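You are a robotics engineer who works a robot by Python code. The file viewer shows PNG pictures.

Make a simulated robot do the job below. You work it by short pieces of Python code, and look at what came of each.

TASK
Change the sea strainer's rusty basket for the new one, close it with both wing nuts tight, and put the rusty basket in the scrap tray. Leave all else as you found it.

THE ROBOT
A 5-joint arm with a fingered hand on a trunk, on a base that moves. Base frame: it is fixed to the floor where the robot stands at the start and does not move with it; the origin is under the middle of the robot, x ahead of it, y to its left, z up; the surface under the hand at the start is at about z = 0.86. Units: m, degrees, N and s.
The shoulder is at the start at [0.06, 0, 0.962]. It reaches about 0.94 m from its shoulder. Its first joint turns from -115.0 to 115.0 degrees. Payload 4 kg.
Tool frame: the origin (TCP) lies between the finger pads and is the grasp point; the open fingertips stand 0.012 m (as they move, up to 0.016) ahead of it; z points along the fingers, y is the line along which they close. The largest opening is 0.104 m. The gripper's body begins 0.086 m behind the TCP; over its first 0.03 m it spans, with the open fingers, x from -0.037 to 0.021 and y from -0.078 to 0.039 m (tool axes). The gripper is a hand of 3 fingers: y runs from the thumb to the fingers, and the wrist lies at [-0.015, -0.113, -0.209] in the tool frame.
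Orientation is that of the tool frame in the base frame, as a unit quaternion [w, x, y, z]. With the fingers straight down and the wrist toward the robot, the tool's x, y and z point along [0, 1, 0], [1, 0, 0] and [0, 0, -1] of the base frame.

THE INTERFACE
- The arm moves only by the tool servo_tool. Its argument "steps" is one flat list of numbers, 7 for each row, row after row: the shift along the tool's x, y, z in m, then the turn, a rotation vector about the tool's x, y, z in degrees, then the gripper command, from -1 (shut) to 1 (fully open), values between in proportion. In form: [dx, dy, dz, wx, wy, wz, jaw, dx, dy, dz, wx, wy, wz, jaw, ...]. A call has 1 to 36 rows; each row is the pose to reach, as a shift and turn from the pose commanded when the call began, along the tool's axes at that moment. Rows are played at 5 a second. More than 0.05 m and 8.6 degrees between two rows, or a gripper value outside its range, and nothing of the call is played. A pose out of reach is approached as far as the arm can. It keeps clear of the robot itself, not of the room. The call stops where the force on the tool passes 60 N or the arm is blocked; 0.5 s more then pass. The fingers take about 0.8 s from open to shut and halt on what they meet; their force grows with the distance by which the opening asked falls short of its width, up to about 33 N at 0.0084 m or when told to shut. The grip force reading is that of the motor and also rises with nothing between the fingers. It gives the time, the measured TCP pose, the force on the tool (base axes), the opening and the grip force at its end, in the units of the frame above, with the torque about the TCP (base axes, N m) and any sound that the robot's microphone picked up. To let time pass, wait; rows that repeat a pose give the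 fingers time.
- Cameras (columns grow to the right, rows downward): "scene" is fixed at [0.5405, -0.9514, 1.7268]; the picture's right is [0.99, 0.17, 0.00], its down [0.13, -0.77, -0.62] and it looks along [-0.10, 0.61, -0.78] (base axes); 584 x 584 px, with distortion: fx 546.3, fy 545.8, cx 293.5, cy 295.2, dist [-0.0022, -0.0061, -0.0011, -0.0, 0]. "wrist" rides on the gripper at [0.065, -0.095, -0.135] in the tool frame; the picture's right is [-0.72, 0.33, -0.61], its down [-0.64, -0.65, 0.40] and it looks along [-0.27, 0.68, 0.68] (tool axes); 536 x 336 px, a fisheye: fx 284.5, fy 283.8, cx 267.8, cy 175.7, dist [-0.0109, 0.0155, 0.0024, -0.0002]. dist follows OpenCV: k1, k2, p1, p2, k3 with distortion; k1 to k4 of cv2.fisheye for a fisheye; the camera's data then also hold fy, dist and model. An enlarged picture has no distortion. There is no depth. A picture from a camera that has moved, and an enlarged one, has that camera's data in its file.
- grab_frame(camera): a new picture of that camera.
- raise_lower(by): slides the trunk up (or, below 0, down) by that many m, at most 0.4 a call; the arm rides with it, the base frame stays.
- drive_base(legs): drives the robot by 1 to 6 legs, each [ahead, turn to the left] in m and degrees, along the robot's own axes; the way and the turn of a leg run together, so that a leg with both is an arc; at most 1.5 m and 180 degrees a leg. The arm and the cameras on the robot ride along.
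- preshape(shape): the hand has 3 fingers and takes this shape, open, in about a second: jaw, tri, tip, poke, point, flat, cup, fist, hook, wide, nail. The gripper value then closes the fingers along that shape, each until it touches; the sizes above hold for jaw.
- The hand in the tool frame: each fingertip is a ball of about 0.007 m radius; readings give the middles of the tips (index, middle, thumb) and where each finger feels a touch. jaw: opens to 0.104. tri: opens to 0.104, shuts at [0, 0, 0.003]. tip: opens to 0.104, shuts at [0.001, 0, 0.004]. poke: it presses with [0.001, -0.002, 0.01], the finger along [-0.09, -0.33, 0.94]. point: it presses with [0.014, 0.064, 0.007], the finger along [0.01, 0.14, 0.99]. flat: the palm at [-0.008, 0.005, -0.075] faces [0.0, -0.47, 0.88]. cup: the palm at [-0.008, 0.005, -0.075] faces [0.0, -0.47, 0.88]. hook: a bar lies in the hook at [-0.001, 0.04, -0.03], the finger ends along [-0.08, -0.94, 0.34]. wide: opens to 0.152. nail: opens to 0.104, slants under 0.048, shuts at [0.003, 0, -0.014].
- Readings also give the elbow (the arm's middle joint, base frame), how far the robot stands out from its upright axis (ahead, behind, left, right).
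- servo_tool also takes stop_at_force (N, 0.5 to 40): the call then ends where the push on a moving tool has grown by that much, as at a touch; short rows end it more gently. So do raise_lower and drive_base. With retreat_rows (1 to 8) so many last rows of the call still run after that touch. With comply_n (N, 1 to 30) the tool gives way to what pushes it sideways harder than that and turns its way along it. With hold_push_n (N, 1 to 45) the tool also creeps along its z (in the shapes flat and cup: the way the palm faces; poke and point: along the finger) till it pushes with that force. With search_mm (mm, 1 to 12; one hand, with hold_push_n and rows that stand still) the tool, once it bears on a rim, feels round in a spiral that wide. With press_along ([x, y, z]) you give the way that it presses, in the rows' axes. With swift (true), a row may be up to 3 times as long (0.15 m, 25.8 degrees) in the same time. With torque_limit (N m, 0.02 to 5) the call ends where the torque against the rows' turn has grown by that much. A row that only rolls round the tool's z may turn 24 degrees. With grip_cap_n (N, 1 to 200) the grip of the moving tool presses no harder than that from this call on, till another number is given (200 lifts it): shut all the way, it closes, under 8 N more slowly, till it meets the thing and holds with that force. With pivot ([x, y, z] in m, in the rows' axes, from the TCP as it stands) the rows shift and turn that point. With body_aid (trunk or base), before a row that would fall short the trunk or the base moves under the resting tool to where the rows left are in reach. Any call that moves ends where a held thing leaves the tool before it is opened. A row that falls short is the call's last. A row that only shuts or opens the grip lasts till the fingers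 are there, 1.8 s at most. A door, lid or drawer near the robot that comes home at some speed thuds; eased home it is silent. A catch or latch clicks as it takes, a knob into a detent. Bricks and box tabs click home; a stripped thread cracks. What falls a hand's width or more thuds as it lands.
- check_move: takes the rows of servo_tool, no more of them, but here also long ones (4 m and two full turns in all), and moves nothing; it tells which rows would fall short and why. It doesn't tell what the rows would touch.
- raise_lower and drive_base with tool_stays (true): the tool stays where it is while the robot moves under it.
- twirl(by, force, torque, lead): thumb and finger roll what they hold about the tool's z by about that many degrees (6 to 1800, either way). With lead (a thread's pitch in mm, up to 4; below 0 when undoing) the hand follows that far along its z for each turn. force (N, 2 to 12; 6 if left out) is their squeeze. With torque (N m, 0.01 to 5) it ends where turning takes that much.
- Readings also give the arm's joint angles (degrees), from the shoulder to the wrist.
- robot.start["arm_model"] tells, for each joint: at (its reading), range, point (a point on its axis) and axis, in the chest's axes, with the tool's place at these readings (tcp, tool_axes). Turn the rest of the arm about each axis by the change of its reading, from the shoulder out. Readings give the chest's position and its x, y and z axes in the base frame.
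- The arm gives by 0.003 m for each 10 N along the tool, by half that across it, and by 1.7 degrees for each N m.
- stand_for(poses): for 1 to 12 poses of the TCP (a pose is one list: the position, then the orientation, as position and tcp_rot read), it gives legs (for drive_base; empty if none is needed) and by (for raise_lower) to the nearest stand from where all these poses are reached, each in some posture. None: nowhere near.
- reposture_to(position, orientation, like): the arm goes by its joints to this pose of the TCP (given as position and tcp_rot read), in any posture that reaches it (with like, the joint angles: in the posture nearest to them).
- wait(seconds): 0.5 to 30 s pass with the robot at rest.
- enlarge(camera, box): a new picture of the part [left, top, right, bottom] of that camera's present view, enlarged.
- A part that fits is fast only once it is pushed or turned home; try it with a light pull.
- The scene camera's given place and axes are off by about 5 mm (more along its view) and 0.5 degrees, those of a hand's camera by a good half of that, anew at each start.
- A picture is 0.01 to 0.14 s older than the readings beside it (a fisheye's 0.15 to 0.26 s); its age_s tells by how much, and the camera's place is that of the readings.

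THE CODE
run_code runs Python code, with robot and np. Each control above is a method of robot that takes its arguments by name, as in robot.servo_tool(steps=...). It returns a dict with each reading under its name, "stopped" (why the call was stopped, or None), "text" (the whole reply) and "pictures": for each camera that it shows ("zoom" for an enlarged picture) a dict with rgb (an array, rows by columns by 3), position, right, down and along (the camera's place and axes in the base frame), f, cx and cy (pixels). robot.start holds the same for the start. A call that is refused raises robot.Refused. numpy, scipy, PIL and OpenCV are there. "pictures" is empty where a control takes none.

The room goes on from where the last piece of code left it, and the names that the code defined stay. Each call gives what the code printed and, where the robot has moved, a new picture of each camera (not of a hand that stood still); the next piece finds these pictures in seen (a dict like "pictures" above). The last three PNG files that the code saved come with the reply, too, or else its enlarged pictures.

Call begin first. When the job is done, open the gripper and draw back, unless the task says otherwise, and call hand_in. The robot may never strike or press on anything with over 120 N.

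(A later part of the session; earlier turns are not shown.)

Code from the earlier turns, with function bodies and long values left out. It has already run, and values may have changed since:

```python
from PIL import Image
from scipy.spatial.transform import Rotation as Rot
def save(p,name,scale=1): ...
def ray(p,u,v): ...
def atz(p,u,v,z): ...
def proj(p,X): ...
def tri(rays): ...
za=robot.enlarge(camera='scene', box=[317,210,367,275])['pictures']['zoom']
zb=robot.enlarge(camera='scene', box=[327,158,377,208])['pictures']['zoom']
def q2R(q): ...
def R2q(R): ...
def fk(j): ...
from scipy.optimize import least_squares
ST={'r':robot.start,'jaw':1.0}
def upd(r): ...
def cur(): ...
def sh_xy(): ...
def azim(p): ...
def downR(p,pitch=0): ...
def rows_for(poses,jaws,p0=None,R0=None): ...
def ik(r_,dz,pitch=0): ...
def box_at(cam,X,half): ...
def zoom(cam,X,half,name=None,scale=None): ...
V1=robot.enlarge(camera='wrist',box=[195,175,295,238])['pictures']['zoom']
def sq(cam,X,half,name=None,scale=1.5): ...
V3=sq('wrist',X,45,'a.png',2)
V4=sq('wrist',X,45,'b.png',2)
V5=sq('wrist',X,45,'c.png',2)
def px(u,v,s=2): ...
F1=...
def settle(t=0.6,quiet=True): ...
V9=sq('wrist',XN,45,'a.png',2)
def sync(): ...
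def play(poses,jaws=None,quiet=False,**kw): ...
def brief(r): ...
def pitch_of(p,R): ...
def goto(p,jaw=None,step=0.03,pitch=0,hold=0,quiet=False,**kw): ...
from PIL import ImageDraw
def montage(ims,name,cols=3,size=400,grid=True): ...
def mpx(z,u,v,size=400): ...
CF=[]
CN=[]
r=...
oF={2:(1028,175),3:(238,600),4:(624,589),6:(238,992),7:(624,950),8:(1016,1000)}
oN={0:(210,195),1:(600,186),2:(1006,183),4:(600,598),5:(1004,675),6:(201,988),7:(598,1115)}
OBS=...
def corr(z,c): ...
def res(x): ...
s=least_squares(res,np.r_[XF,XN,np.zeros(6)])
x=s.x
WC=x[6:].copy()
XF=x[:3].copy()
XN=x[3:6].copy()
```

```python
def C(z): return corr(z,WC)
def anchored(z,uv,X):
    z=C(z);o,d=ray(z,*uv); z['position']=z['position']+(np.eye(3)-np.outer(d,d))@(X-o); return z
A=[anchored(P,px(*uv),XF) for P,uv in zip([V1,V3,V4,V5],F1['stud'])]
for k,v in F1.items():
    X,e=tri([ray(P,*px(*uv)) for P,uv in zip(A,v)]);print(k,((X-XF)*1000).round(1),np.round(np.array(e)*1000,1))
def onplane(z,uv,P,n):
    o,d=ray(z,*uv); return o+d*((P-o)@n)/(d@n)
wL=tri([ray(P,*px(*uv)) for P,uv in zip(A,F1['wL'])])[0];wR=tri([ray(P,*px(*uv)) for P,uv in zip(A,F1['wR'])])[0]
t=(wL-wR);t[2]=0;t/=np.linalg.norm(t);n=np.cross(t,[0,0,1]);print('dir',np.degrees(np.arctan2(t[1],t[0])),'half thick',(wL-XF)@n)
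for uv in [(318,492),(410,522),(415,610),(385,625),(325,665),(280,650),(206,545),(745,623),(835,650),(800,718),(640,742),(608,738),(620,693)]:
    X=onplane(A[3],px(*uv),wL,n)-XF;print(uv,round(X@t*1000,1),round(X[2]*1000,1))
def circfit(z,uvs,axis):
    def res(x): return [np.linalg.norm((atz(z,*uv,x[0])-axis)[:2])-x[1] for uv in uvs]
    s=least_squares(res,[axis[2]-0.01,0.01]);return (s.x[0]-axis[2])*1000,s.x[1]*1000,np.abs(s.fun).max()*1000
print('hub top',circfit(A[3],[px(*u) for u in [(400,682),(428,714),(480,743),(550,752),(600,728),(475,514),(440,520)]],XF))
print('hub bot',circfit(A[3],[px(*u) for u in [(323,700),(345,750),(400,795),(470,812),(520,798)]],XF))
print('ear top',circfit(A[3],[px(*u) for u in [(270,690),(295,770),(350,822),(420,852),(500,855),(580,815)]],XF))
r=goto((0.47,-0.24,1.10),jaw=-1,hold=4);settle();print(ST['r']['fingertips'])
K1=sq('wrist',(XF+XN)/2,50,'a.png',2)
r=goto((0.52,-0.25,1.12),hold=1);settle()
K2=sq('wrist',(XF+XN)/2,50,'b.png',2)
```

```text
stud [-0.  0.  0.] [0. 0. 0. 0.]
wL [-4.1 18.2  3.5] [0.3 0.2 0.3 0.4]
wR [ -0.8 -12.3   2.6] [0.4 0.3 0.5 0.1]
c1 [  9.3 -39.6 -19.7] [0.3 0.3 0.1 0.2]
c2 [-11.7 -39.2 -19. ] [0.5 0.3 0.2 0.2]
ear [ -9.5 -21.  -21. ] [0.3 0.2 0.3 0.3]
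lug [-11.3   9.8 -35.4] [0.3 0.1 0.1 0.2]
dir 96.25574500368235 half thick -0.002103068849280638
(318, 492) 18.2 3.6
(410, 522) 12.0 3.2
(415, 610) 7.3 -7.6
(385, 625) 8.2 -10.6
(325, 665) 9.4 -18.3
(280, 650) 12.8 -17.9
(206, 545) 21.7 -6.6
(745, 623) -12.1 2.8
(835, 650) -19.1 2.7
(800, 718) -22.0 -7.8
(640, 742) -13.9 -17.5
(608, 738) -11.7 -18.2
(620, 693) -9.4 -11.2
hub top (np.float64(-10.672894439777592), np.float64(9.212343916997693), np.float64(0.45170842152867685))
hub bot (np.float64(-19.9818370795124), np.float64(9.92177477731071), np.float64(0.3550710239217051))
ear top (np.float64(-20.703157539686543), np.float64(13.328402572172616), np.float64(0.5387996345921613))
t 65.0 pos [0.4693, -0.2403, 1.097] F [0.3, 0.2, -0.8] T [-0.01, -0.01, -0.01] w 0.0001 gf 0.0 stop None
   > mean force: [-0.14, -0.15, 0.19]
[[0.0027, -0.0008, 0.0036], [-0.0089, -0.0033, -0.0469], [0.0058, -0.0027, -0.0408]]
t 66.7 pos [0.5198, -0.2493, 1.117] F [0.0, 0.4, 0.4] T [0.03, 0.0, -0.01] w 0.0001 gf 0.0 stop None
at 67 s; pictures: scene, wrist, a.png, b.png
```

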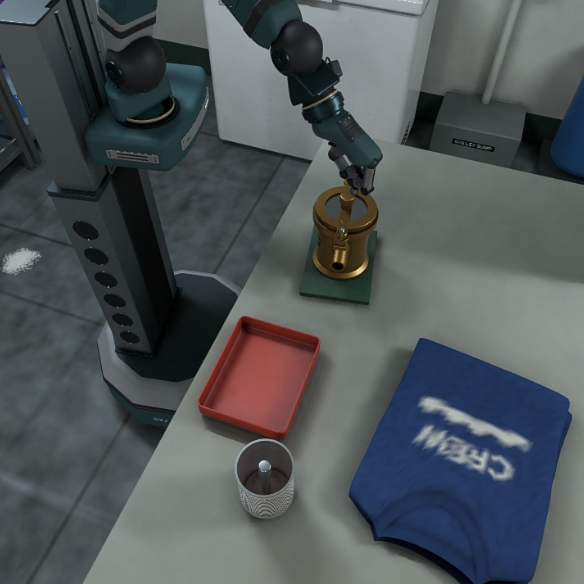

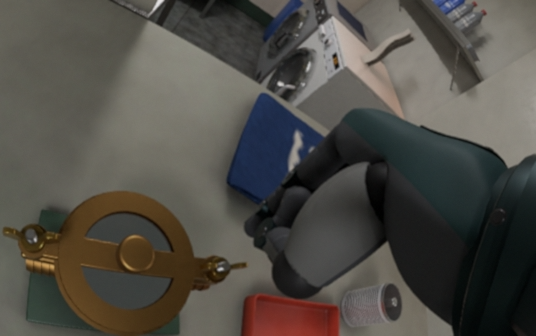

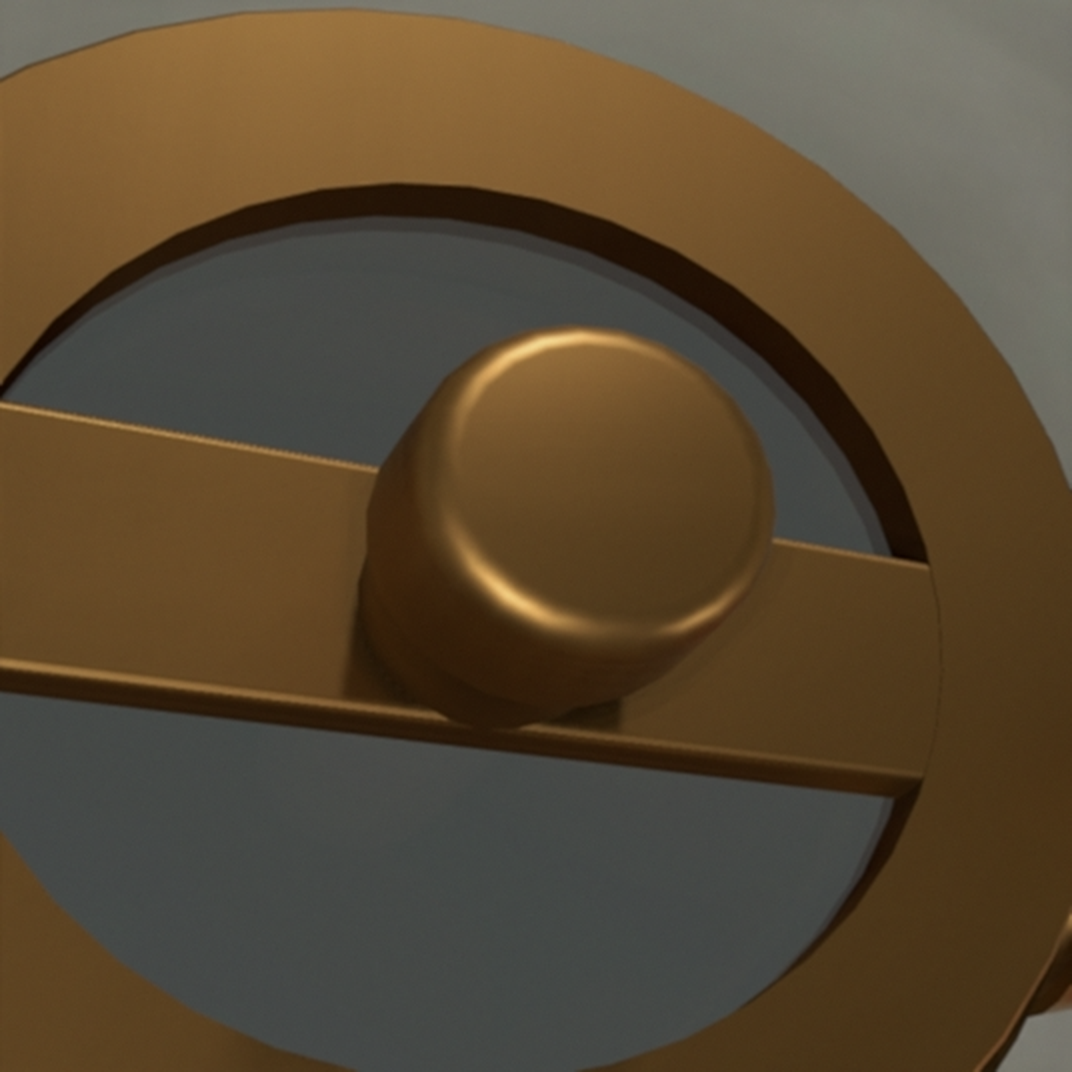

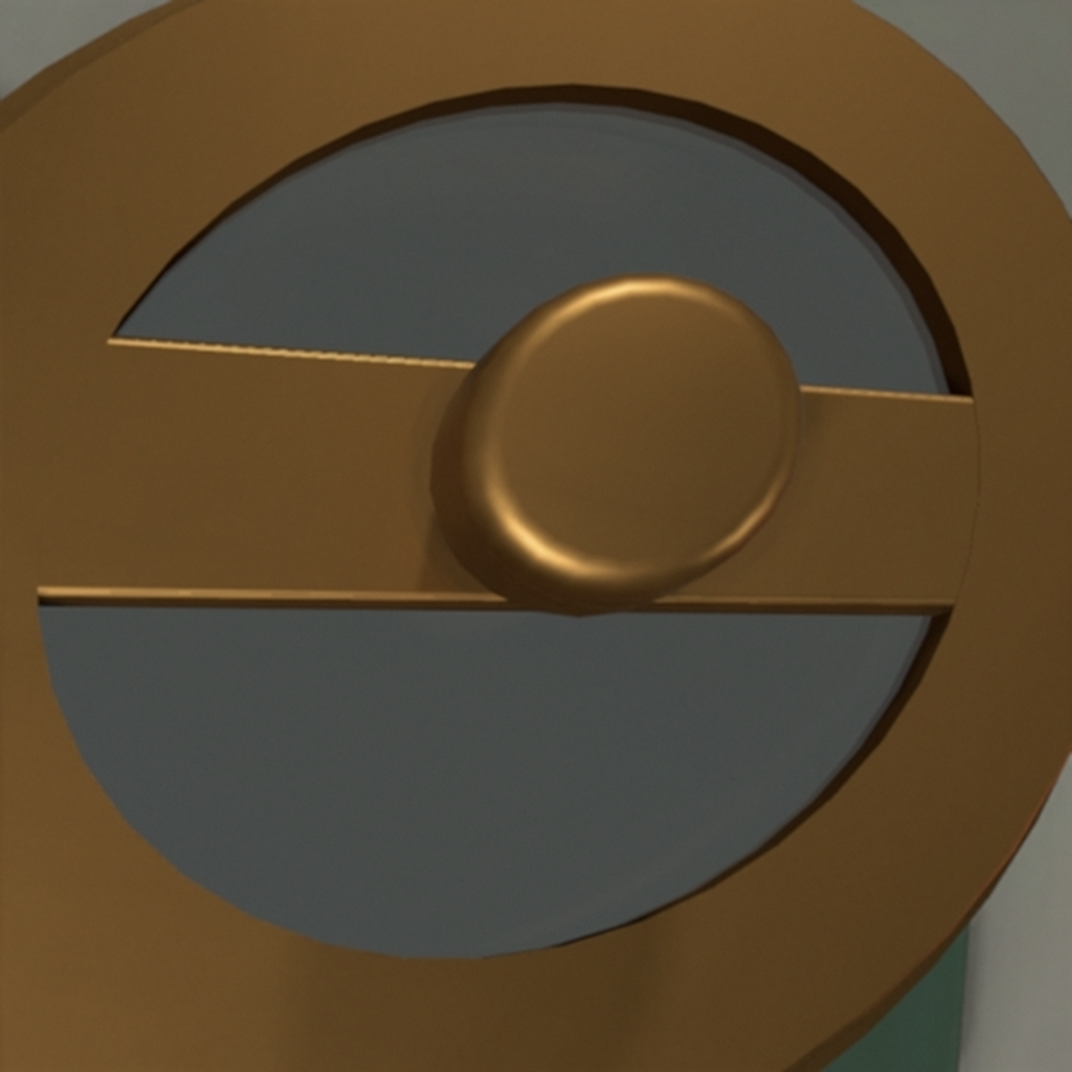

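```python
KN,e=tri([ray(C(K1),*px(604,482)),ray(C(K2),*px(642,430))]);print('knob',KN,e)
print('knob r',[np.linalg.norm(atz(C(K1),*px(*u),KN[2]-0.002)-KN) for u in [(775,510),(580,325)]])
TIP=np.array([0.0027,-0.0008,0.0036]);PP=-19
def tcp_for(b,tip=TIP,pitch=PP):
    p=np.array(b,float)
    for i in range(3): p=np.array(b)-downR(p,pitch)@tip
    return p
def ball(i=0,r=None):
    r=r or ST['r']; return np.array(r['position'])+q2R(r['tcp_rot'])@np.array(r['fingertips'][i])
def cmdball(): return ST['cmd'][0]+ST['cmd'][1]@TIP
def gob(b,**kw): return goto(tcp_for(b),pitch=PP,**kw)
def recenter():
    # shift my record of the commanded pose onto the measured one (free air only)
    settle(0.6);p,R=cur();d=p-ST['cmd'][0];ST['cmd']=(p,ST['cmd'][1]);return (d*1000).round(1)
gob(XN+[0,0,0.05]);print(recenter())
gob(XN+[0,0,0.02],step=0.01);settle();print(ball()-XN)
sq('scene',XN+[0,0,0.03],45,'a.png',1.5);sq('wrist',XN,50,'b.png',1.5)
```

```text
knob [ 0.50960717 -0.19103397  1.04841765] [np.float64(0.00023758397620860002), np.float64(0.00023758397620847268)]
knob r [np.float64(0.014476836774979938), np.float64(0.014798161650198855)]
t 68.5 pos [0.5066, -0.2697, 1.099] F [-0.1, 0.1, 0.0] T [0.0, 0.01, 0.01] w 0.0001 gf 0.1 stop None
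[-0.  -0.  -1.9]
t 70.0 pos [0.5062, -0.2701, 1.0702] F [-0.4, 0.6, -0.4] T [0.0, 0.0, 0.01] w 0.0001 gf 0.0 stop None
[-0.00047013 -0.00031828  0.01918182]
at 71 s; pictures: scene, wrist, a.png, b.png
```

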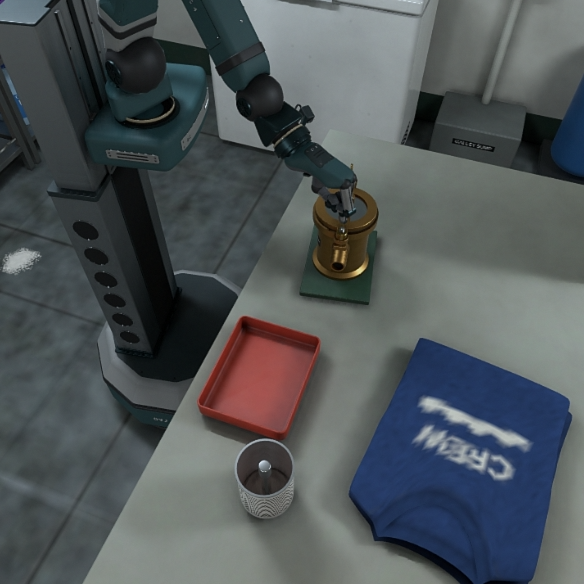

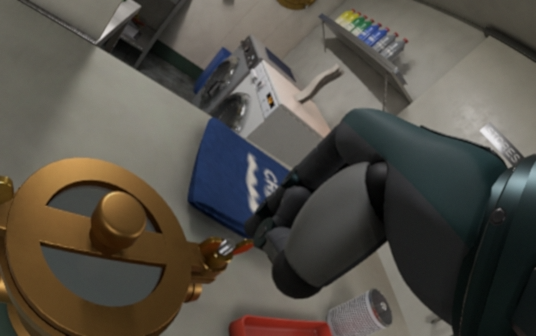

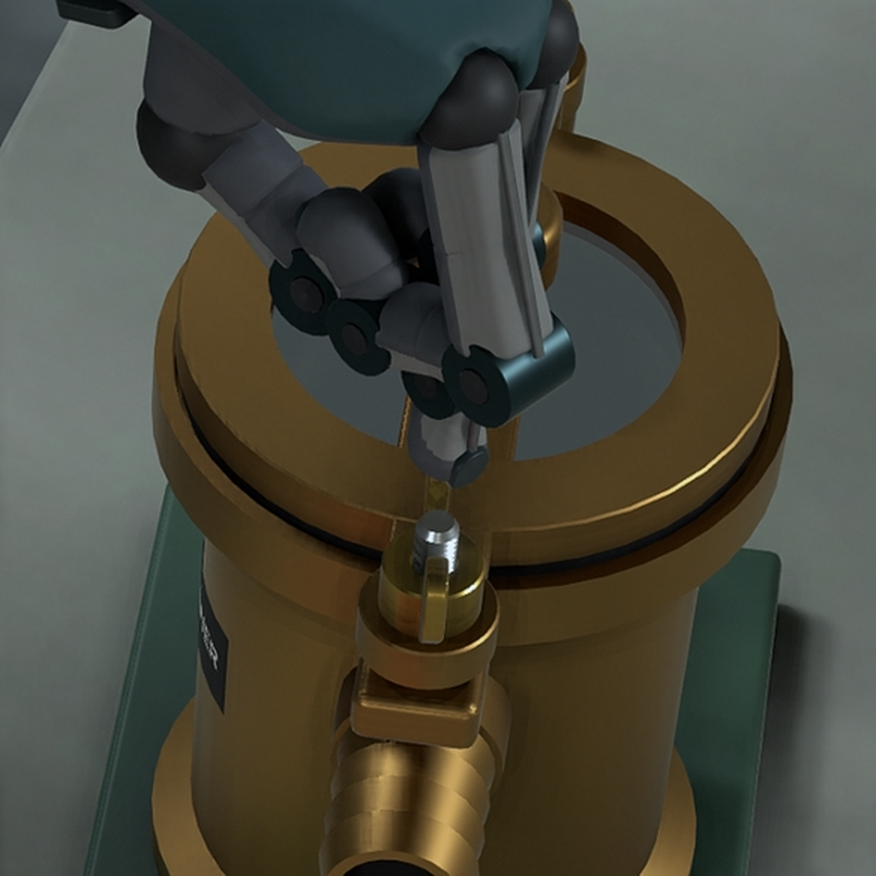

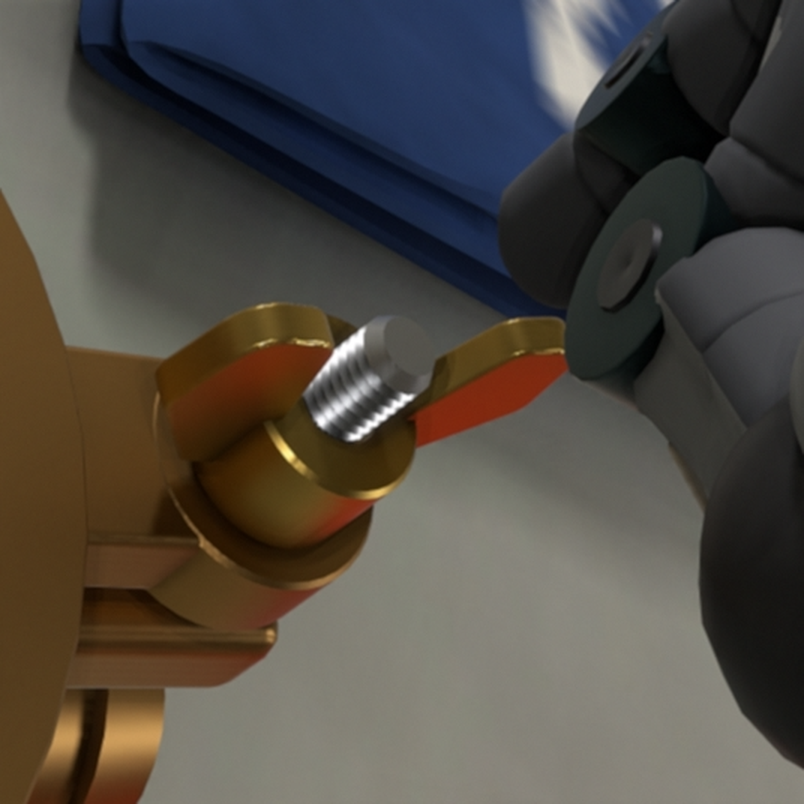

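```python
def probe(b1,step=0.0005,F=2.0):
    r=gob(b1,step=step,stop_at_force=F,quiet=True)
    r2=settle(0.5)
    print('probe stop:',r['stopped'],'| ball',((ball()-XN)*1000).round(1),r2.get('mean force'),[l for l in r2['text'].split('\n') if 'touch' in l or 'feel' in l],r2['fingertips'][0])
    return r
r=probe(XN+[0,0,0.004]);print(r['text'])
gob(XN+[0,0,0.02],quiet=True);settle();print((ball()-XN)*1000,(cmdball()-XN)*1000)
```

```text
probe stop: None | ball [-1.4  0.9  5.4] [0.26, -0.15, 0.36] ['touch: [[0.0019, -0.0024, 0.0088], -, -]'] [0.0026, -0.0008, 0.0026]
clock: 77.4
position: [0.5056, -0.269, 1.0554]
tcp_rot: [0.143, 0.865, 0.474, 0.078]
ft_force: [-0.8, -0.2, 1.3]
torque: [0.02, 0.01, 0.02]
grip_width: 0.0001
gripper_force: 0.0
shape: poke
fingertips: [[0.0026, -0.0008, 0.0026], [-0.0089, -0.0033, -0.0469], [0.0058, -0.0027, -0.0408]]
touch: [[0.0024, -0.0024, 0.0091], -, -]
joint angles: [32.8, 12.6, 0.0, 132.1, 0.0, -20.4, -0.2]
elbow: [0.1517, -0.0596, 1.4852]
joints allow a turn about the tool's z of: [0.0, 0.0]
trunk travel left (down, up): [-0.675, 0.315]
robot x, y, heading: [0.0021, 0.0012, 0.0]
stands out: [0.532, 0.286, 0.326, 0.326]
chest position: [0.0001, -0.0005, 1.162]
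chest axes: [[1.0, 0.0, 0.0], [0.0, 1.0, 0.0], [0.0, 0.0, 1.0]]
[-1.0687307   0.15873652 20.52224765] [ 6.62581101e-09 -5.85997917e-09  2.00000000e+01]
at 79 s; pictures: scene, wrist
```

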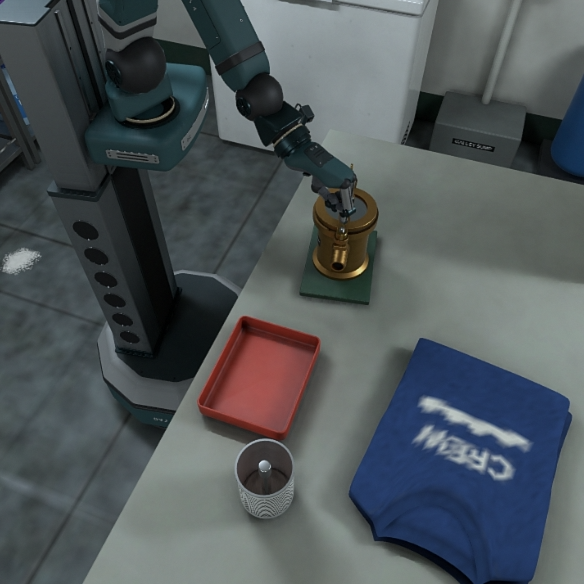

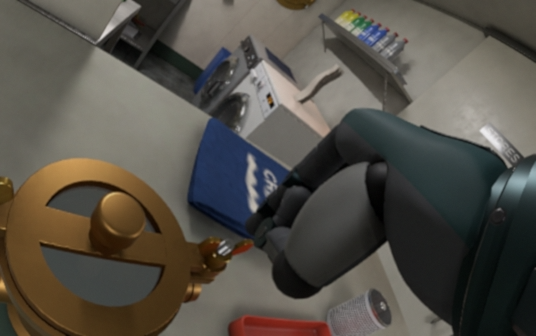

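```python
def touches(r=None):
    r=r or ST['r']
    for l in r['text'].split('\n'):
        if l.startswith('touch:'):
            return eval(l[6:].replace(' -,',' None,').replace('[-,','[None,').replace(' -]',' None]'))
    return [None]*3
def tw(i=0,r=None):
    r=r or ST['r'];t=touches(r)[i]
    return None if t is None else np.array(r['position'])+q2R(r['tcp_rot'])@np.array(t)
def feel(b0,b1,X,step=0.0006,extra=2):
    b0=np.array(b0);b1=np.array(b1);n=int(np.linalg.norm(b1-b0)/step);c=0
    for k in range(1,n+1):
        r=gob(b0+(b1-b0)*k/n,quiet=True,hold=2)
        t=tw()
        if t is not None or np.linalg.norm(r['ft_force'])>3:
            print('cmd',((cmdball()-X)*1000).round(1),'ball',((ball()-X)*1000).round(1),'touch',None if t is None else ((t-X)*1000).round(1),r.get('mean force'),r['fingertips'][0])
            c+=1
            if c>extra or np.linalg.norm(r['ft_force'])>6: break
    gob(b0,quiet=True,step=0.005)
print(ST['r'].get('touch'), ST['last'].keys())
for sx in (1,-1):
    gob(XN+[sx*0.018,0,0.02],quiet=True);gob(XN+[sx*0.016,0,-0.003],quiet=True,step=0.005)
    feel(XN+[sx*0.016,0,-0.003],XN+[sx*0.006,0,-0.003],XN,extra=4)
    gob(XN+[sx*0.018,0,0.02],quiet=True)
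```

```text
None dict_keys(['stopped', 'text', 'clock', 'position', 'tcp_rot', 'ft_force', 'torque', 'grip_width', 'gripper_force', 'shape', 'fingertips', 'joint angles', 'elbow', "joints allow a turn about the tool's z of", 'trunk travel left (down, up)', 'robot x, y, heading', 'stands out', 'chest position', 'chest axes', 'pictures'])
cmd [ 7.9 -0.  -3. ] ball [ 7.9 -0.6 -2.4] touch [ 2.   0.5 -3. ] [0.48, 0.63, 0.68] [0.0017, 0.0004, 0.0028]
cmd [ 7.3 -0.  -3. ] ball [ 7.4 -0.1 -2.5] touch [ 2.5  0.9 -2.8] [1.47, -1.08, 0.0] [0.0017, 0.0004, 0.0028]
cmd [ 6.6 -0.  -3. ] ball [ 6.7 -0.9 -1.8] touch [ 1.8  0.3 -2.4] [2.64, -0.31, -0.05] [0.0017, 0.0004, 0.0028]
cmd [ 6. -0. -3.] ball [ 6.2 -0.6 -2. ] touch [ 1.7 -0.3 -2.5] [2.62, -0.03, 0.04] [0.0017, 0.0004, 0.0028]
cmd [-9.7 -0.  -3. ] ball [-11.9   1.9  -3.5] touch [-4.9  1.2 -2.8] [-0.76, -0.25, -0.18] [0.0033, -0.0023, 0.002]
cmd [-9.1 -0.  -3. ] ball [-11.8   1.9  -3.6] touch [-4.5  0.6 -3. ] [-3.2, -1.82, 0.42] [0.0033, -0.0023, 0.002]
cmd [-8.5 -0.  -3. ] ball [-10.4   0.4  -3.2] touch [-3.5  0.7 -3.3] [-4.56, -0.35, 0.3] [0.0024, -0.0012, 0.0025]
cmd [-7.9 -0.  -3. ] ball [-10.1  -0.5  -4.5] touch [-3.8  1.7 -3.6] [-5.99, 0.3, 0.43] [0.0017, 0.0, 0.0032]
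at 108 s; pictures: scene, wrist
```

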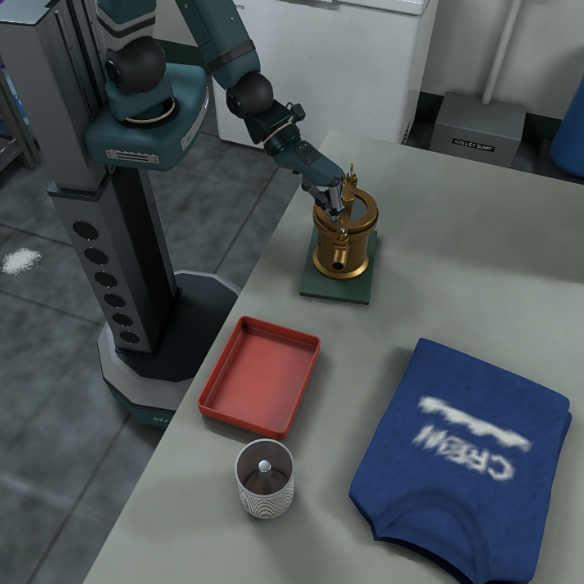

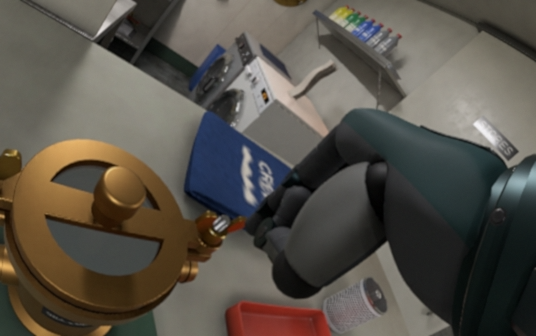

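```python
DX=np.array([-0.0012,0.0005,-0.001]);XNv=XN.copy();XFv=XF.copy();XN=XNv+DX;XF=XFv+DX
def cpt(X,a,h,rho=0.019): return X+[rho*np.cos(np.radians(a)),rho*np.sin(np.radians(a)),h]
def arc(X,a0,a1,h0,h1=None,da=10,rho=0.019,hold=0,**kw):
    if h1 is None: h1=h0
    n=int(np.ceil(abs(a1-a0)/da-1e-6));poses=[]
    for k in range(1,n+1):
        p=tcp_for(cpt(X,a0+(a1-a0)*k/n,h0+(h1-h0)*k/n,rho));poses.append((p,downR(p,PP)))
    return play(poses+[poses[-1]]*hold,quiet=True,**kw)
def rep(X,r=None):
    r=r or ST['r']
    b=ball(0,r)-X;F=np.array(r.get('mean force') or r['ft_force']);t=tw(0,r)
    tq=None if t is None else round(float(np.cross(t-X,F)[2]),3)
    print('ang %.0f rho %.1f h %.1f'%(np.degrees(np.arctan2(b[1],b[0])),np.hypot(*b[:2])*1000,b[2]*1000),'F',F,'tq',tq,'touch',None if t is None else ((t-X)*1000).round(1),r['fingertips'][0],touches(r)[1:],r['stopped'])
gob(cpt(XN,180,0.02),quiet=True);gob(cpt(XN,180,-0.006),step=0.005,quiet=True,stop_at_force=4);rep(XN)
arc(XN,180,225,-0.006,da=5,hold=2,stop_at_force=5);rep(XN)
a=225
while a<275:
    r=arc(XN,a,a+4,-0.006,da=2,hold=3);a+=4;rep(XN)
    if np.linalg.norm(r['ft_force'])>22 or r['stopped']: break
sq('scene',XN,25,'a.png',1.3);sq('wrist',XN,50,'b.png',1.5)
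```

```text
ang -178 rho 19.1 h -5.9 F [0.2 0.2 0.5] tq None touch None [0.0017, 0.0007, 0.0037] [None, None] None
ang -130 rho 19.9 h -5.8 F [-0.11  0.13  0.06] tq None touch None [0.0017, 0.0007, 0.0037] [None, None] None
ang -126 rho 19.6 h -5.2 F [-0.23  0.09  0.1 ] tq None touch None [0.0017, 0.0007, 0.0037] [None, None] None
ang -126 rho 19.8 h -6.0 F [ 0.38 -0.06 -0.26] tq None touch None [0.0017, 0.0007, 0.0037] [None, None] None
ang -123 rho 19.2 h -6.2 F [-0.06 -0.12  0.26] tq None touch None [0.0017, 0.0007, 0.0037] [None, None] None
ang -116 rho 19.5 h -6.8 F [-0.15  0.4   0.08] tq None touch None [0.0017, 0.0007, 0.0037] [None, None] None
ang -112 rho 20.4 h -6.6 F [-0.3  -0.12  0.36] tq None touch None [0.0017, 0.0007, 0.0037] [None, None] None
ang -112 rho 20.4 h -6.7 F [-1.23 -0.03  0.29] tq -0.025 touch [  1.7 -20.1  -4.8] [0.0015, 0.0001, 0.0024] [None, None] None
ang -110 rho 19.3 h -5.7 F [-2.59 -0.38  0.57] tq -0.05 touch [  1.2 -19.3  -3.1] [0.0018, -0.0005, 0.003] [None, None] None
ang -108 rho 19.9 h -5.2 F [-3.14  0.55 -0.05] tq -0.056 touch [  1.6 -18.1   1.5] [0.0022, -0.0002, 0.0033] [None, None] None
ang -93 rho 21.7 h -5.3 F [-3.77  0.9  -0.06] tq -0.068 touch [  4.3 -19.1  -3. ] [0.0016, 0.0042, 0.0044] [None, None] None
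ang -88 rho 22.2 h -6.2 F [-1.16 -0.55  0.43] tq -0.025 touch [  5.1 -18.7  -0.1] [0.0027, 0.0032, 0.0041] [None, None] None
ang -98 rho 18.6 h -4.9 F [-1.98 -1.93  0.08] tq -0.036 touch [  3.7 -14.7   4.6] [0.002, -0.0019, 0.002] [None, None] None
ang -96 rho 18.4 h -5.3 F [-3.37 -1.28  0.33] tq -0.058 touch [  4.8 -15.3   2.6] [0.0021, -0.0013, 0.0026] [None, None] None
ang -81 rho 20.3 h -5.1 F [-2.4  -0.48  0.1 ] tq -0.044 touch [  9.6 -16.4   1.5] [0.0018, 0.0018, 0.0034] [None, None] None
at 128 s; pictures: scene, wrist, a.png, b.png
```

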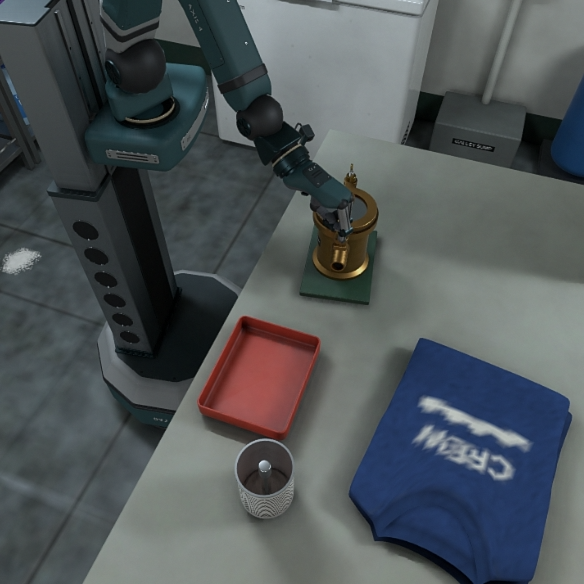

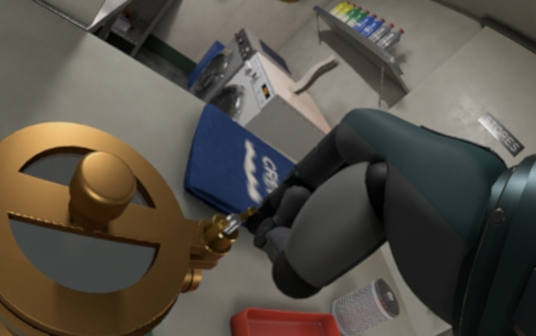

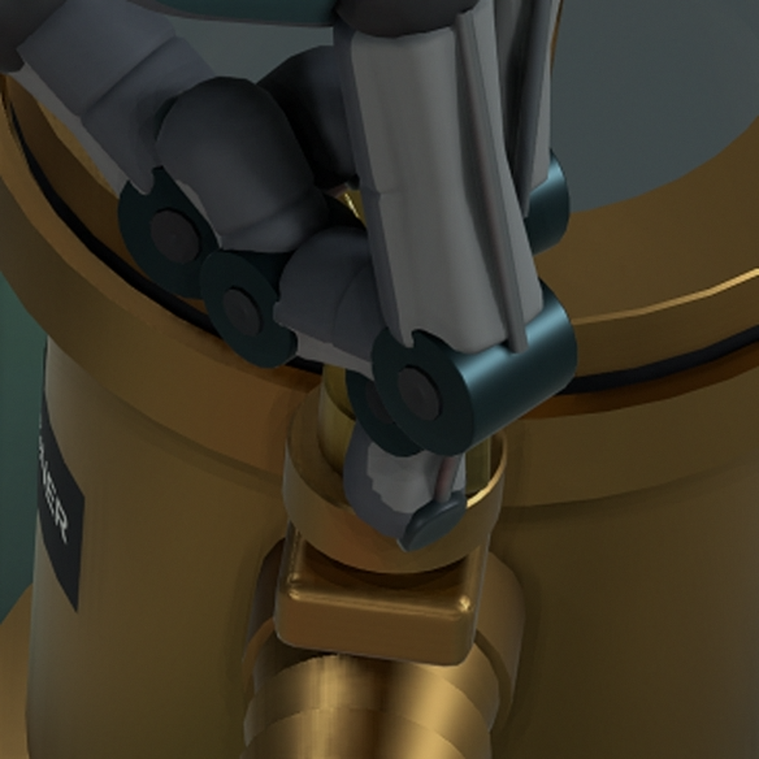

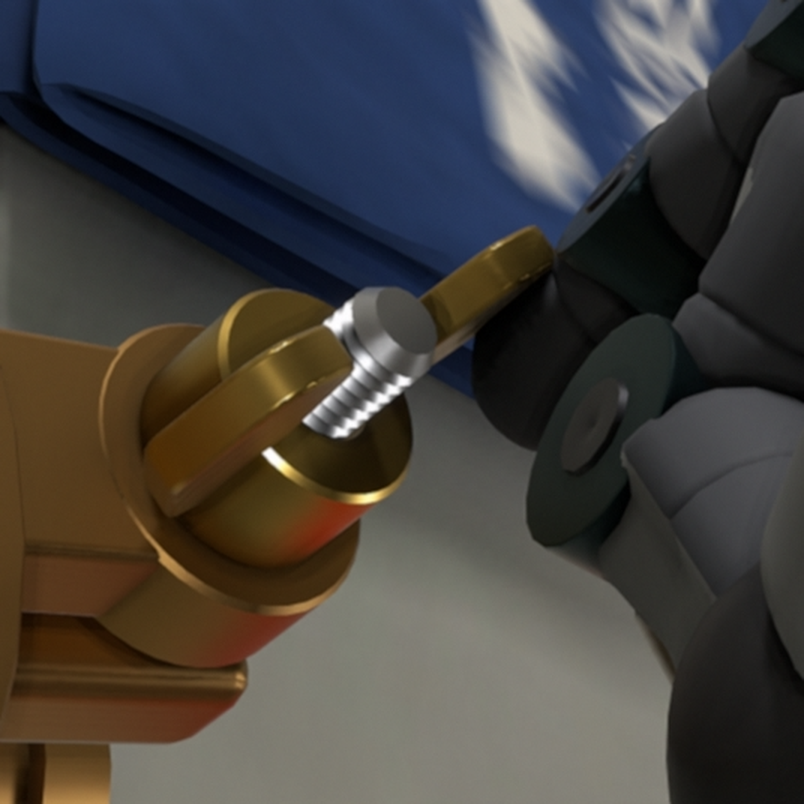

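```python
a=277
while a<277+360:
    r=arc(XN,a,a+20,-0.006,da=5,hold=3);a+=20;print(a,end=' ');rep(XN)
    if np.linalg.norm(r['ft_force'])>12 or r['stopped']: break
N1=sq('wrist',XN,50,'b.png',1.5)
```

```text
297 ang -60 rho 24.0 h -5.3 F [-1.74 -0.59  0.22] tq -0.034 touch [ 12.8 -15.2  -5.6] [0.0011, 0.0056, 0.0042] [None, None] None
317 ang -45 rho 16.0 h -5.3 F [ 0.47 -3.35  0.38] tq -0.047 touch [14.8 -6.5  3.6] [0.0026, -0.0031, 0.0019] [None, None] None
337 ang -20 rho 16.1 h -5.1 F [ 0.09 -2.47  0.77] tq -0.038 touch [15.5  0.2  0.1] [0.0031, -0.0041, 0.0018] [None, None] None
357 ang 6 rho 14.3 h -5.4 F [-0.37 -3.05  0.16] tq -0.035 touch [12.3  6.4 -5.1] [0.0031, -0.0056, 0.0005] [None, None] None
377 ang 22 rho 16.9 h -5.1 F [ 0.88 -2.46  0.26] tq -0.038 touch [11.7 10.1 -0.9] [0.0028, -0.0024, 0.0017] [None, None] None
397 ang 29 rho 18.1 h -6.8 F [ 0.87 -1.6   0.08] tq -0.031 touch [11.8 14.1  1.4] [0.002, 0.0009, 0.0037] [None, None] None
417 ang 51 rho 18.5 h -6.8 F [ 2.14 -1.21  0.59] tq -0.042 touch [ 6.5 15.8  0.1] [0.002, -0.0002, 0.0031] [None, None] None
437 ang 76 rho 17.7 h -4.8 F [ 2.88 -0.8   0.04] tq -0.051 touch [ 0.6 17.6 -4.5] [0.0013, -0.0007, 0.0022] [None, None] None
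457 ang 100 rho 18.2 h -4.9 F [2.08 0.42 0.01] tq -0.035 touch [-6.6 15.4 -4.4] [0.0013, -0.0007, 0.0022] [None, None] None
477 ang 113 rho 19.0 h -7.8 F [2.3  2.03 0.38] tq -0.052 touch [-11.5  12.3  -6.8] [0.0027, -0.0004, 0.0039] [None, None] None
497 ang 138 rho 18.2 h -5.6 F [1.29 3.44 0.17] tq -0.046 touch [-11.5   5.  -11.5] [0.0021, 0.0008, 0.0028] [None, None] None
517 ang 156 rho 16.1 h -4.7 F [ 0.13  3.12 -0.24] tq -0.038 touch [-12.2  -1.6  -1.9] [0.0021, 0.0033, 0.0034] [None, None] None
537 ang 179 rho 17.3 h -5.6 F [-0.12  2.2  -0.12] tq -0.036 touch [-16.   -6.3  -2. ] [0.0021, 0.0033, 0.0034] [None, None] None
557 ang -160 rho 17.7 h -5.9 F [-1.17  2.62  0.26] tq -0.031 touch [-8.5 -7.7 -3.5] [0.0022, 0.0022, 0.003] [None, None] None
577 ang -138 rho 19.8 h -5.7 F [-1.87  1.43  0.2 ] tq -0.036 touch [ -7.2 -13.8  -3.2] [0.0019, 0.0027, 0.0041] [None, None] None
597 ang -123 rho 19.7 h -4.9 F [-1.8   0.91  0.1 ] tq -0.035 touch [ -2.1 -18.6  -3. ] [0.0026, 0.0018, 0.0037] [None, None] None
617 ang -99 rho 20.4 h -4.9 F [-1.75  0.09  0.47] tq -0.028 touch [  4.2 -16.4   1.6] [0.0012, 0.0026, 0.0043] [None, None] None
637 ang -84 rho 21.7 h -6.0 F [-2.05 -0.73 -0.13] tq -0.041 touch [  8.  -17.   -0.6] [0.0012, 0.0026, 0.0043] [None, None] None
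at 158 s; pictures: scene, wrist, b.png
```

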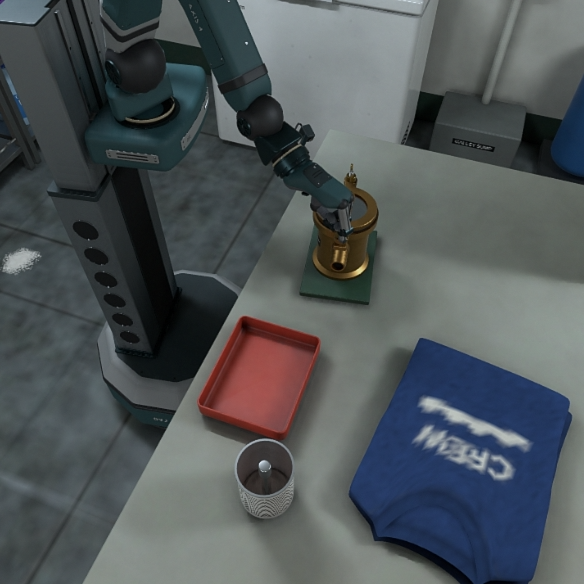

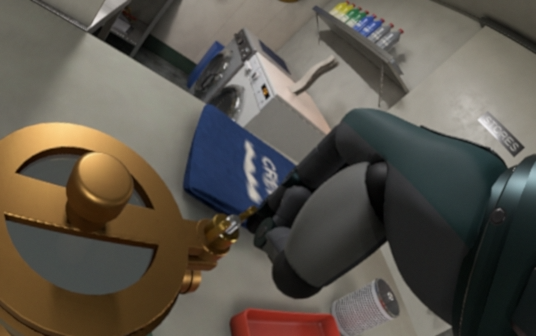

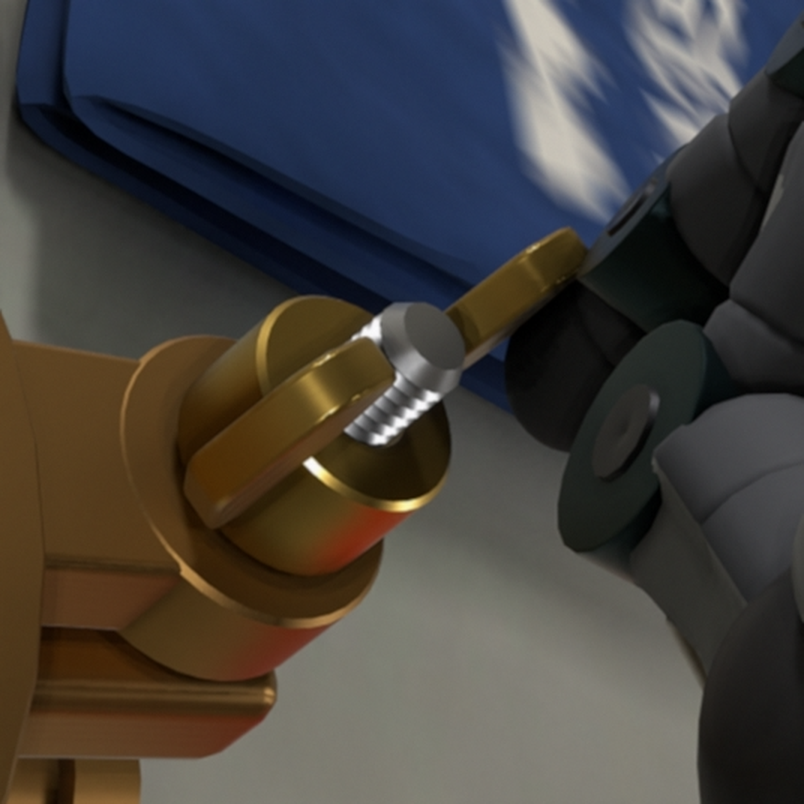

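```python
NUT={'N':dict(X=XN,a=637,a0=248)}
def hrise(n,a): return max(0,(a-n['a0']))/360*0.00125
def crank(n,turns,hoff=-0.0055,F=9,da=15):
    sg=np.sign(turns);left=abs(turns)*360
    while left>1e-6:
        d=min(360,left);a=n['a']
        r=arc(n['X'],a,a+sg*d,hoff+hrise(n,a),hoff+hrise(n,a+sg*d),da=da,hold=3,stop_at_force=F)
        print(a+sg*d,end=' ');rep(n['X'],r)
        if r['stopped']: return False
        n['a']=a+sg*d;left-=d
    return True
crank(NUT['N'],7)
N2=sq('wrist',XN,50,'b.png',1.5)
```

```text
997 ang -80 rho 21.7 h -1.9 F [-1.73 -0.45  0.08] tq -0.035 touch [  9.2 -17.8  -0.4] [0.0012, 0.0026, 0.0043] [None, None] None
1357 ang -79 rho 21.8 h -1.5 F [-1.82 -0.38 -0.08] tq -0.033 touch [  9.3 -16.2   0.9] [0.0016, 0.004, 0.0044] [None, None] None
1717 ang -87 rho 18.0 h -0.4 F [ 0.01 -0.02  0.1 ] tq None touch None [0.0017, 0.0001, 0.0028] [None, None] None
2077 ang -83 rho 20.7 h 0.6 F [-0.06 -0.16  0.11] tq None touch None [0.0017, 0.0001, 0.0028] [None, None] None
2437 ang -87 rho 19.3 h 3.0 F [0.12 0.07 0.  ] tq None touch None [0.0017, 0.0001, 0.0028] [None, None] None
2797 ang -87 rho 19.9 h 3.9 F [-0.07  0.18 -0.1 ] tq None touch None [0.0017, 0.0001, 0.0028] [None, None] None
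3157 ang -86 rho 20.2 h 5.2 F [0.03 0.3  0.23] tq None touch None [0.0017, 0.0001, 0.0028] [None, None] None
at 197 s; pictures: scene, wrist, b.png
```

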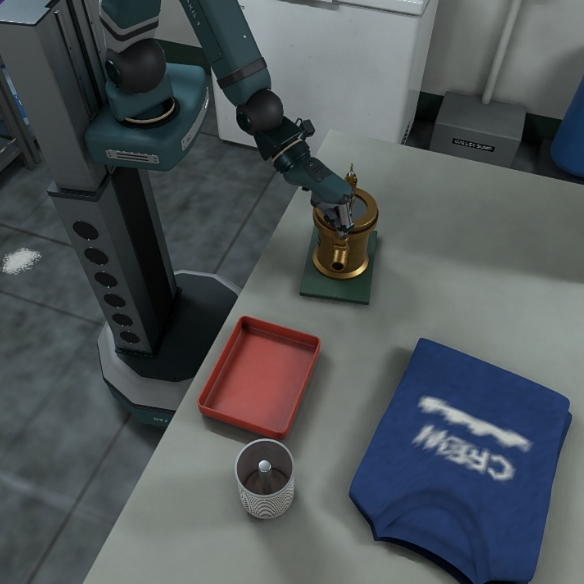

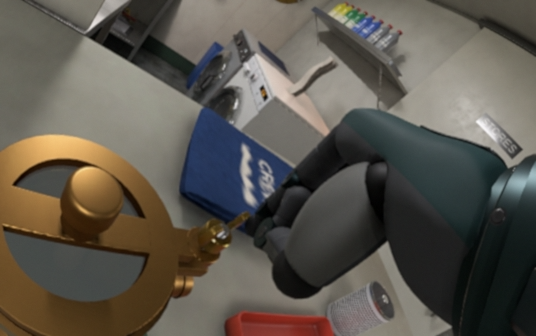

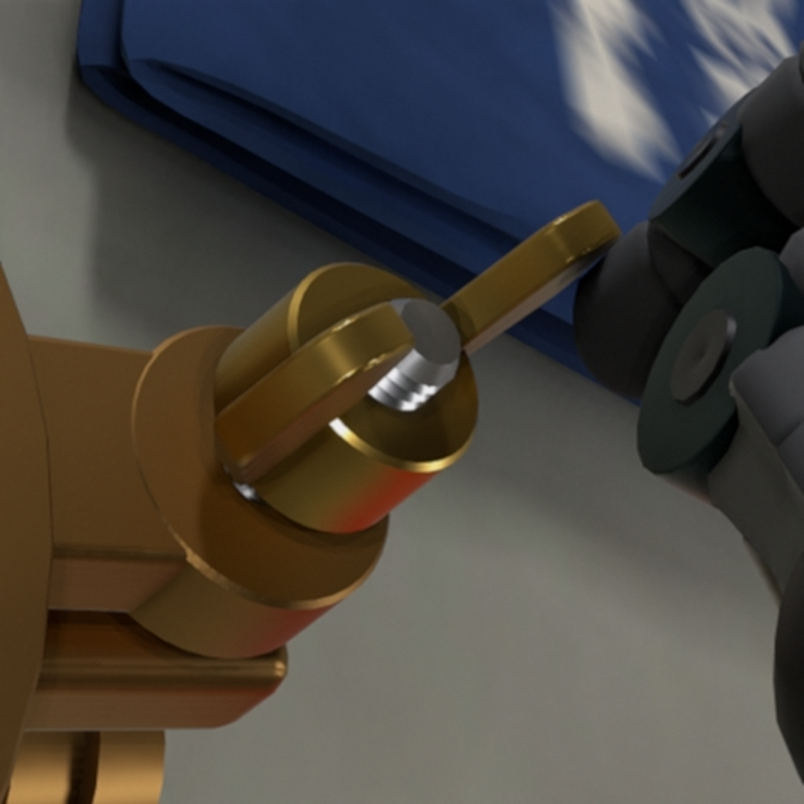

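```python
zz=anchored(N2,px(425,331,1.5),XN)
print('hub top',circfit(zz,[px(*u,1.5) for u in [(335,425),(380,455),(430,467),(468,445),(296,330),(340,267)]],XN))
print('hub bot',circfit(zz,[px(*u,1.5) for u in [(262,500),(300,525),(345,532),(385,515),(216,380)]],XN))
print('ear top',circfit(zz,[px(*u,1.5) for u in [(134,420),(188,555),(250,595),(310,605),(370,575),(200,327)]],XN))
zz=anchored(N1,px(427,337,1.5),XN)
print('hub top 1',circfit(zz,[px(*u,1.5) for u in [(310,465),(350,495),(405,507),(440,485),(263,360),(315,298)]],XN))
WING=np.array([(8,-11),(9.4,-18.3),(13,-18),(22,-7),(19,3.3),(12,3.2),(8,-7.6)])/1000
def nutlines(X,h,ang,R=np.eye(3)):
    L=[];t=np.radians(np.arange(0,361,15))
    for z in (-0.0207,-0.0107): L.append(np.c_[0.0095*np.cos(t),0.0095*np.sin(t),np.full(len(t),z+h)])
    for s in (0,180):
        u=np.array([np.cos(np.radians(ang+s)),np.sin(np.radians(ang+s)),0]);n=np.cross([0,0,1],u)
        for o in (-0.002,0.002): L.append(np.array([u*r_+n*o+[0,0,z+h] for r_,z in list(WING)+[WING[0]]]))
    return [X+l@R.T for l in L]
def studlines(X):
    t=np.radians(np.arange(0,361,15))
    return [X+np.c_[r_*np.cos(t),r_*np.sin(t),np.full(len(t),z)] for r_,z in ((0.003,0),(0.0135,-0.0207))]
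def overlay(z,groups,name,scale=1.5):
    im=Image.fromarray(z['rgb']);im=im.resize((int(im.width*scale),int(im.height*scale)),Image.LANCZOS);d=ImageDraw.Draw(im)
    for L,col in groups:
        for l in L: d.line([tuple((proj(z,q)+.5)*scale-.5) for q in l],fill=col,width=1)
    if name: im.save(name)
    return im
zz=anchored(N2,px(425,331,1.5),XN)
overlay(zz,[(nutlines(XN,0.005,-58),'cyan'),(studlines(XN),'red')],'a.png')
```

```text
hub top (np.float64(-4.864160711818055), np.float64(9.090231662333585), np.float64(0.3192247151396349))
hub bot (np.float64(-15.052245534464825), np.float64(9.49571639110121), np.float64(0.35483636649442063))
ear top (np.float64(-21.008913961325206), np.float64(12.824363551273086), np.float64(0.20806524677258534))
hub top 1 (np.float64(-8.681869224165695), np.float64(9.182518556401092), np.float64(0.5469590108271791))
at 197 s; pictures: a.png
```

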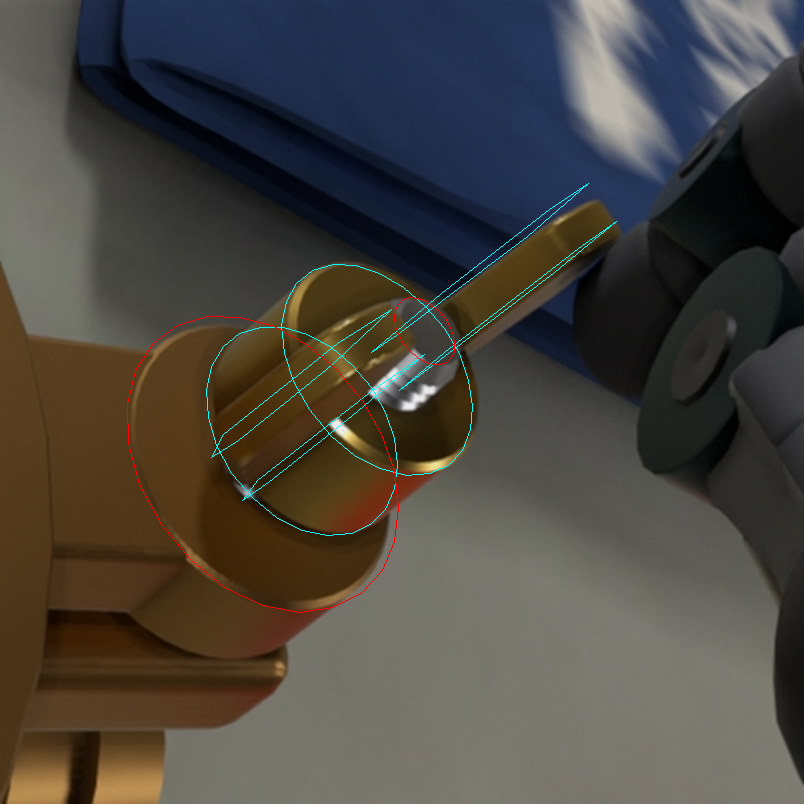

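```python
a=3157
gob(cpt(XN,a-8,0.005),quiet=True);gob(cpt(XN,a-8,-0.001),step=0.002,quiet=True,stop_at_force=4);rep(XN)
a-=8
for k in range(16):
    h=-0.001+0.00125*k/8
    r=arc(XN,a,a+45,h,h+0.00125/8,da=7.5,hold=2,rho=0.018,stop_at_force=9);a+=45;print(a%360,end=' ');rep(XN)
    if r['stopped']: break
NUT['N']['a']=a
N3=sq('wrist',XN,50,'b.png',1.5)
```

```text
ang -93 rho 19.1 h -1.2 F [-1.   0.3 -0.3] tq None touch None [0.0017, 0.0001, 0.0028] [None, None] None
314 ang -49 rho 18.6 h -0.4 F [-0.17 -0.13  0.14] tq None touch None [0.0017, 0.0001, 0.0028] [None, None] None
359 ang -2 rho 18.2 h -1.5 F [ 0.06 -0.08  0.11] tq None touch None [0.0017, 0.0001, 0.0028] [None, None] None
44 ang 40 rho 16.2 h -0.4 F [-0.14 -0.15 -0.33] tq None touch None [0.0017, 0.0001, 0.0028] [None, None] None
89 ang 92 rho 17.7 h 0.4 F [ 0.32 -0.29  0.18] tq None touch None [0.0017, 0.0001, 0.0028] [None, None] None
134 ang 136 rho 16.6 h 0.9 F [-0.03  0.03 -0.34] tq None touch None [0.0017, 0.0001, 0.0028] [None, None] None
179 ang -180 rho 18.4 h -0.5 F [ 0.25  0.13 -0.19] tq None touch None [0.0017, 0.0001, 0.0028] [None, None] None
224 ang -136 rho 18.5 h -0.5 F [-0.2  -0.1  -0.25] tq None touch None [0.0017, 0.0001, 0.0028] [None, None] None
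269 ang -95 rho 18.9 h 1.1 F [-0.35 -0.03 -0.12] tq None touch None [0.0017, 0.0001, 0.0028] [None, None] None
314 ang -53 rho 19.5 h 3.5 F [ 0.   -0.02 -0.11] tq None touch None [0.0017, 0.0001, 0.0028] [None, None] None
359 ang -2 rho 17.3 h 1.1 F [ 0.02 -0.37 -0.54] tq None touch None [0.0017, 0.0001, 0.0028] [None, None] None
44 ang 38 rho 16.4 h 1.3 F [ 0.18  0.42 -0.21] tq None touch None [0.0017, 0.0001, 0.0028] [None, None] None
89 ang 89 rho 17.1 h -0.5 F [ 0.39 -0.07 -0.04] tq None touch None [0.0017, 0.0001, 0.0028] [None, None] None
134 ang 135 rho 17.1 h 1.6 F [ 0.14 -0.04  0.36] tq None touch None [0.0017, 0.0001, 0.0028] [None, None] None
179 ang -178 rho 18.3 h 1.7 F [ 0.06  0.17 -0.19] tq None touch None [0.0017, 0.0001, 0.0028] [None, None] None
224 ang -133 rho 19.1 h 1.5 F [0.36 0.07 0.52] tq None touch None [0.0017, 0.0001, 0.0028] [None, None] None
269 ang -93 rho 19.9 h 2.0 F [0.29 0.23 0.23] tq None touch None [0.0017, 0.0001, 0.0028] [None, None] None
at 228 s; pictures: scene, wrist, b.png
```

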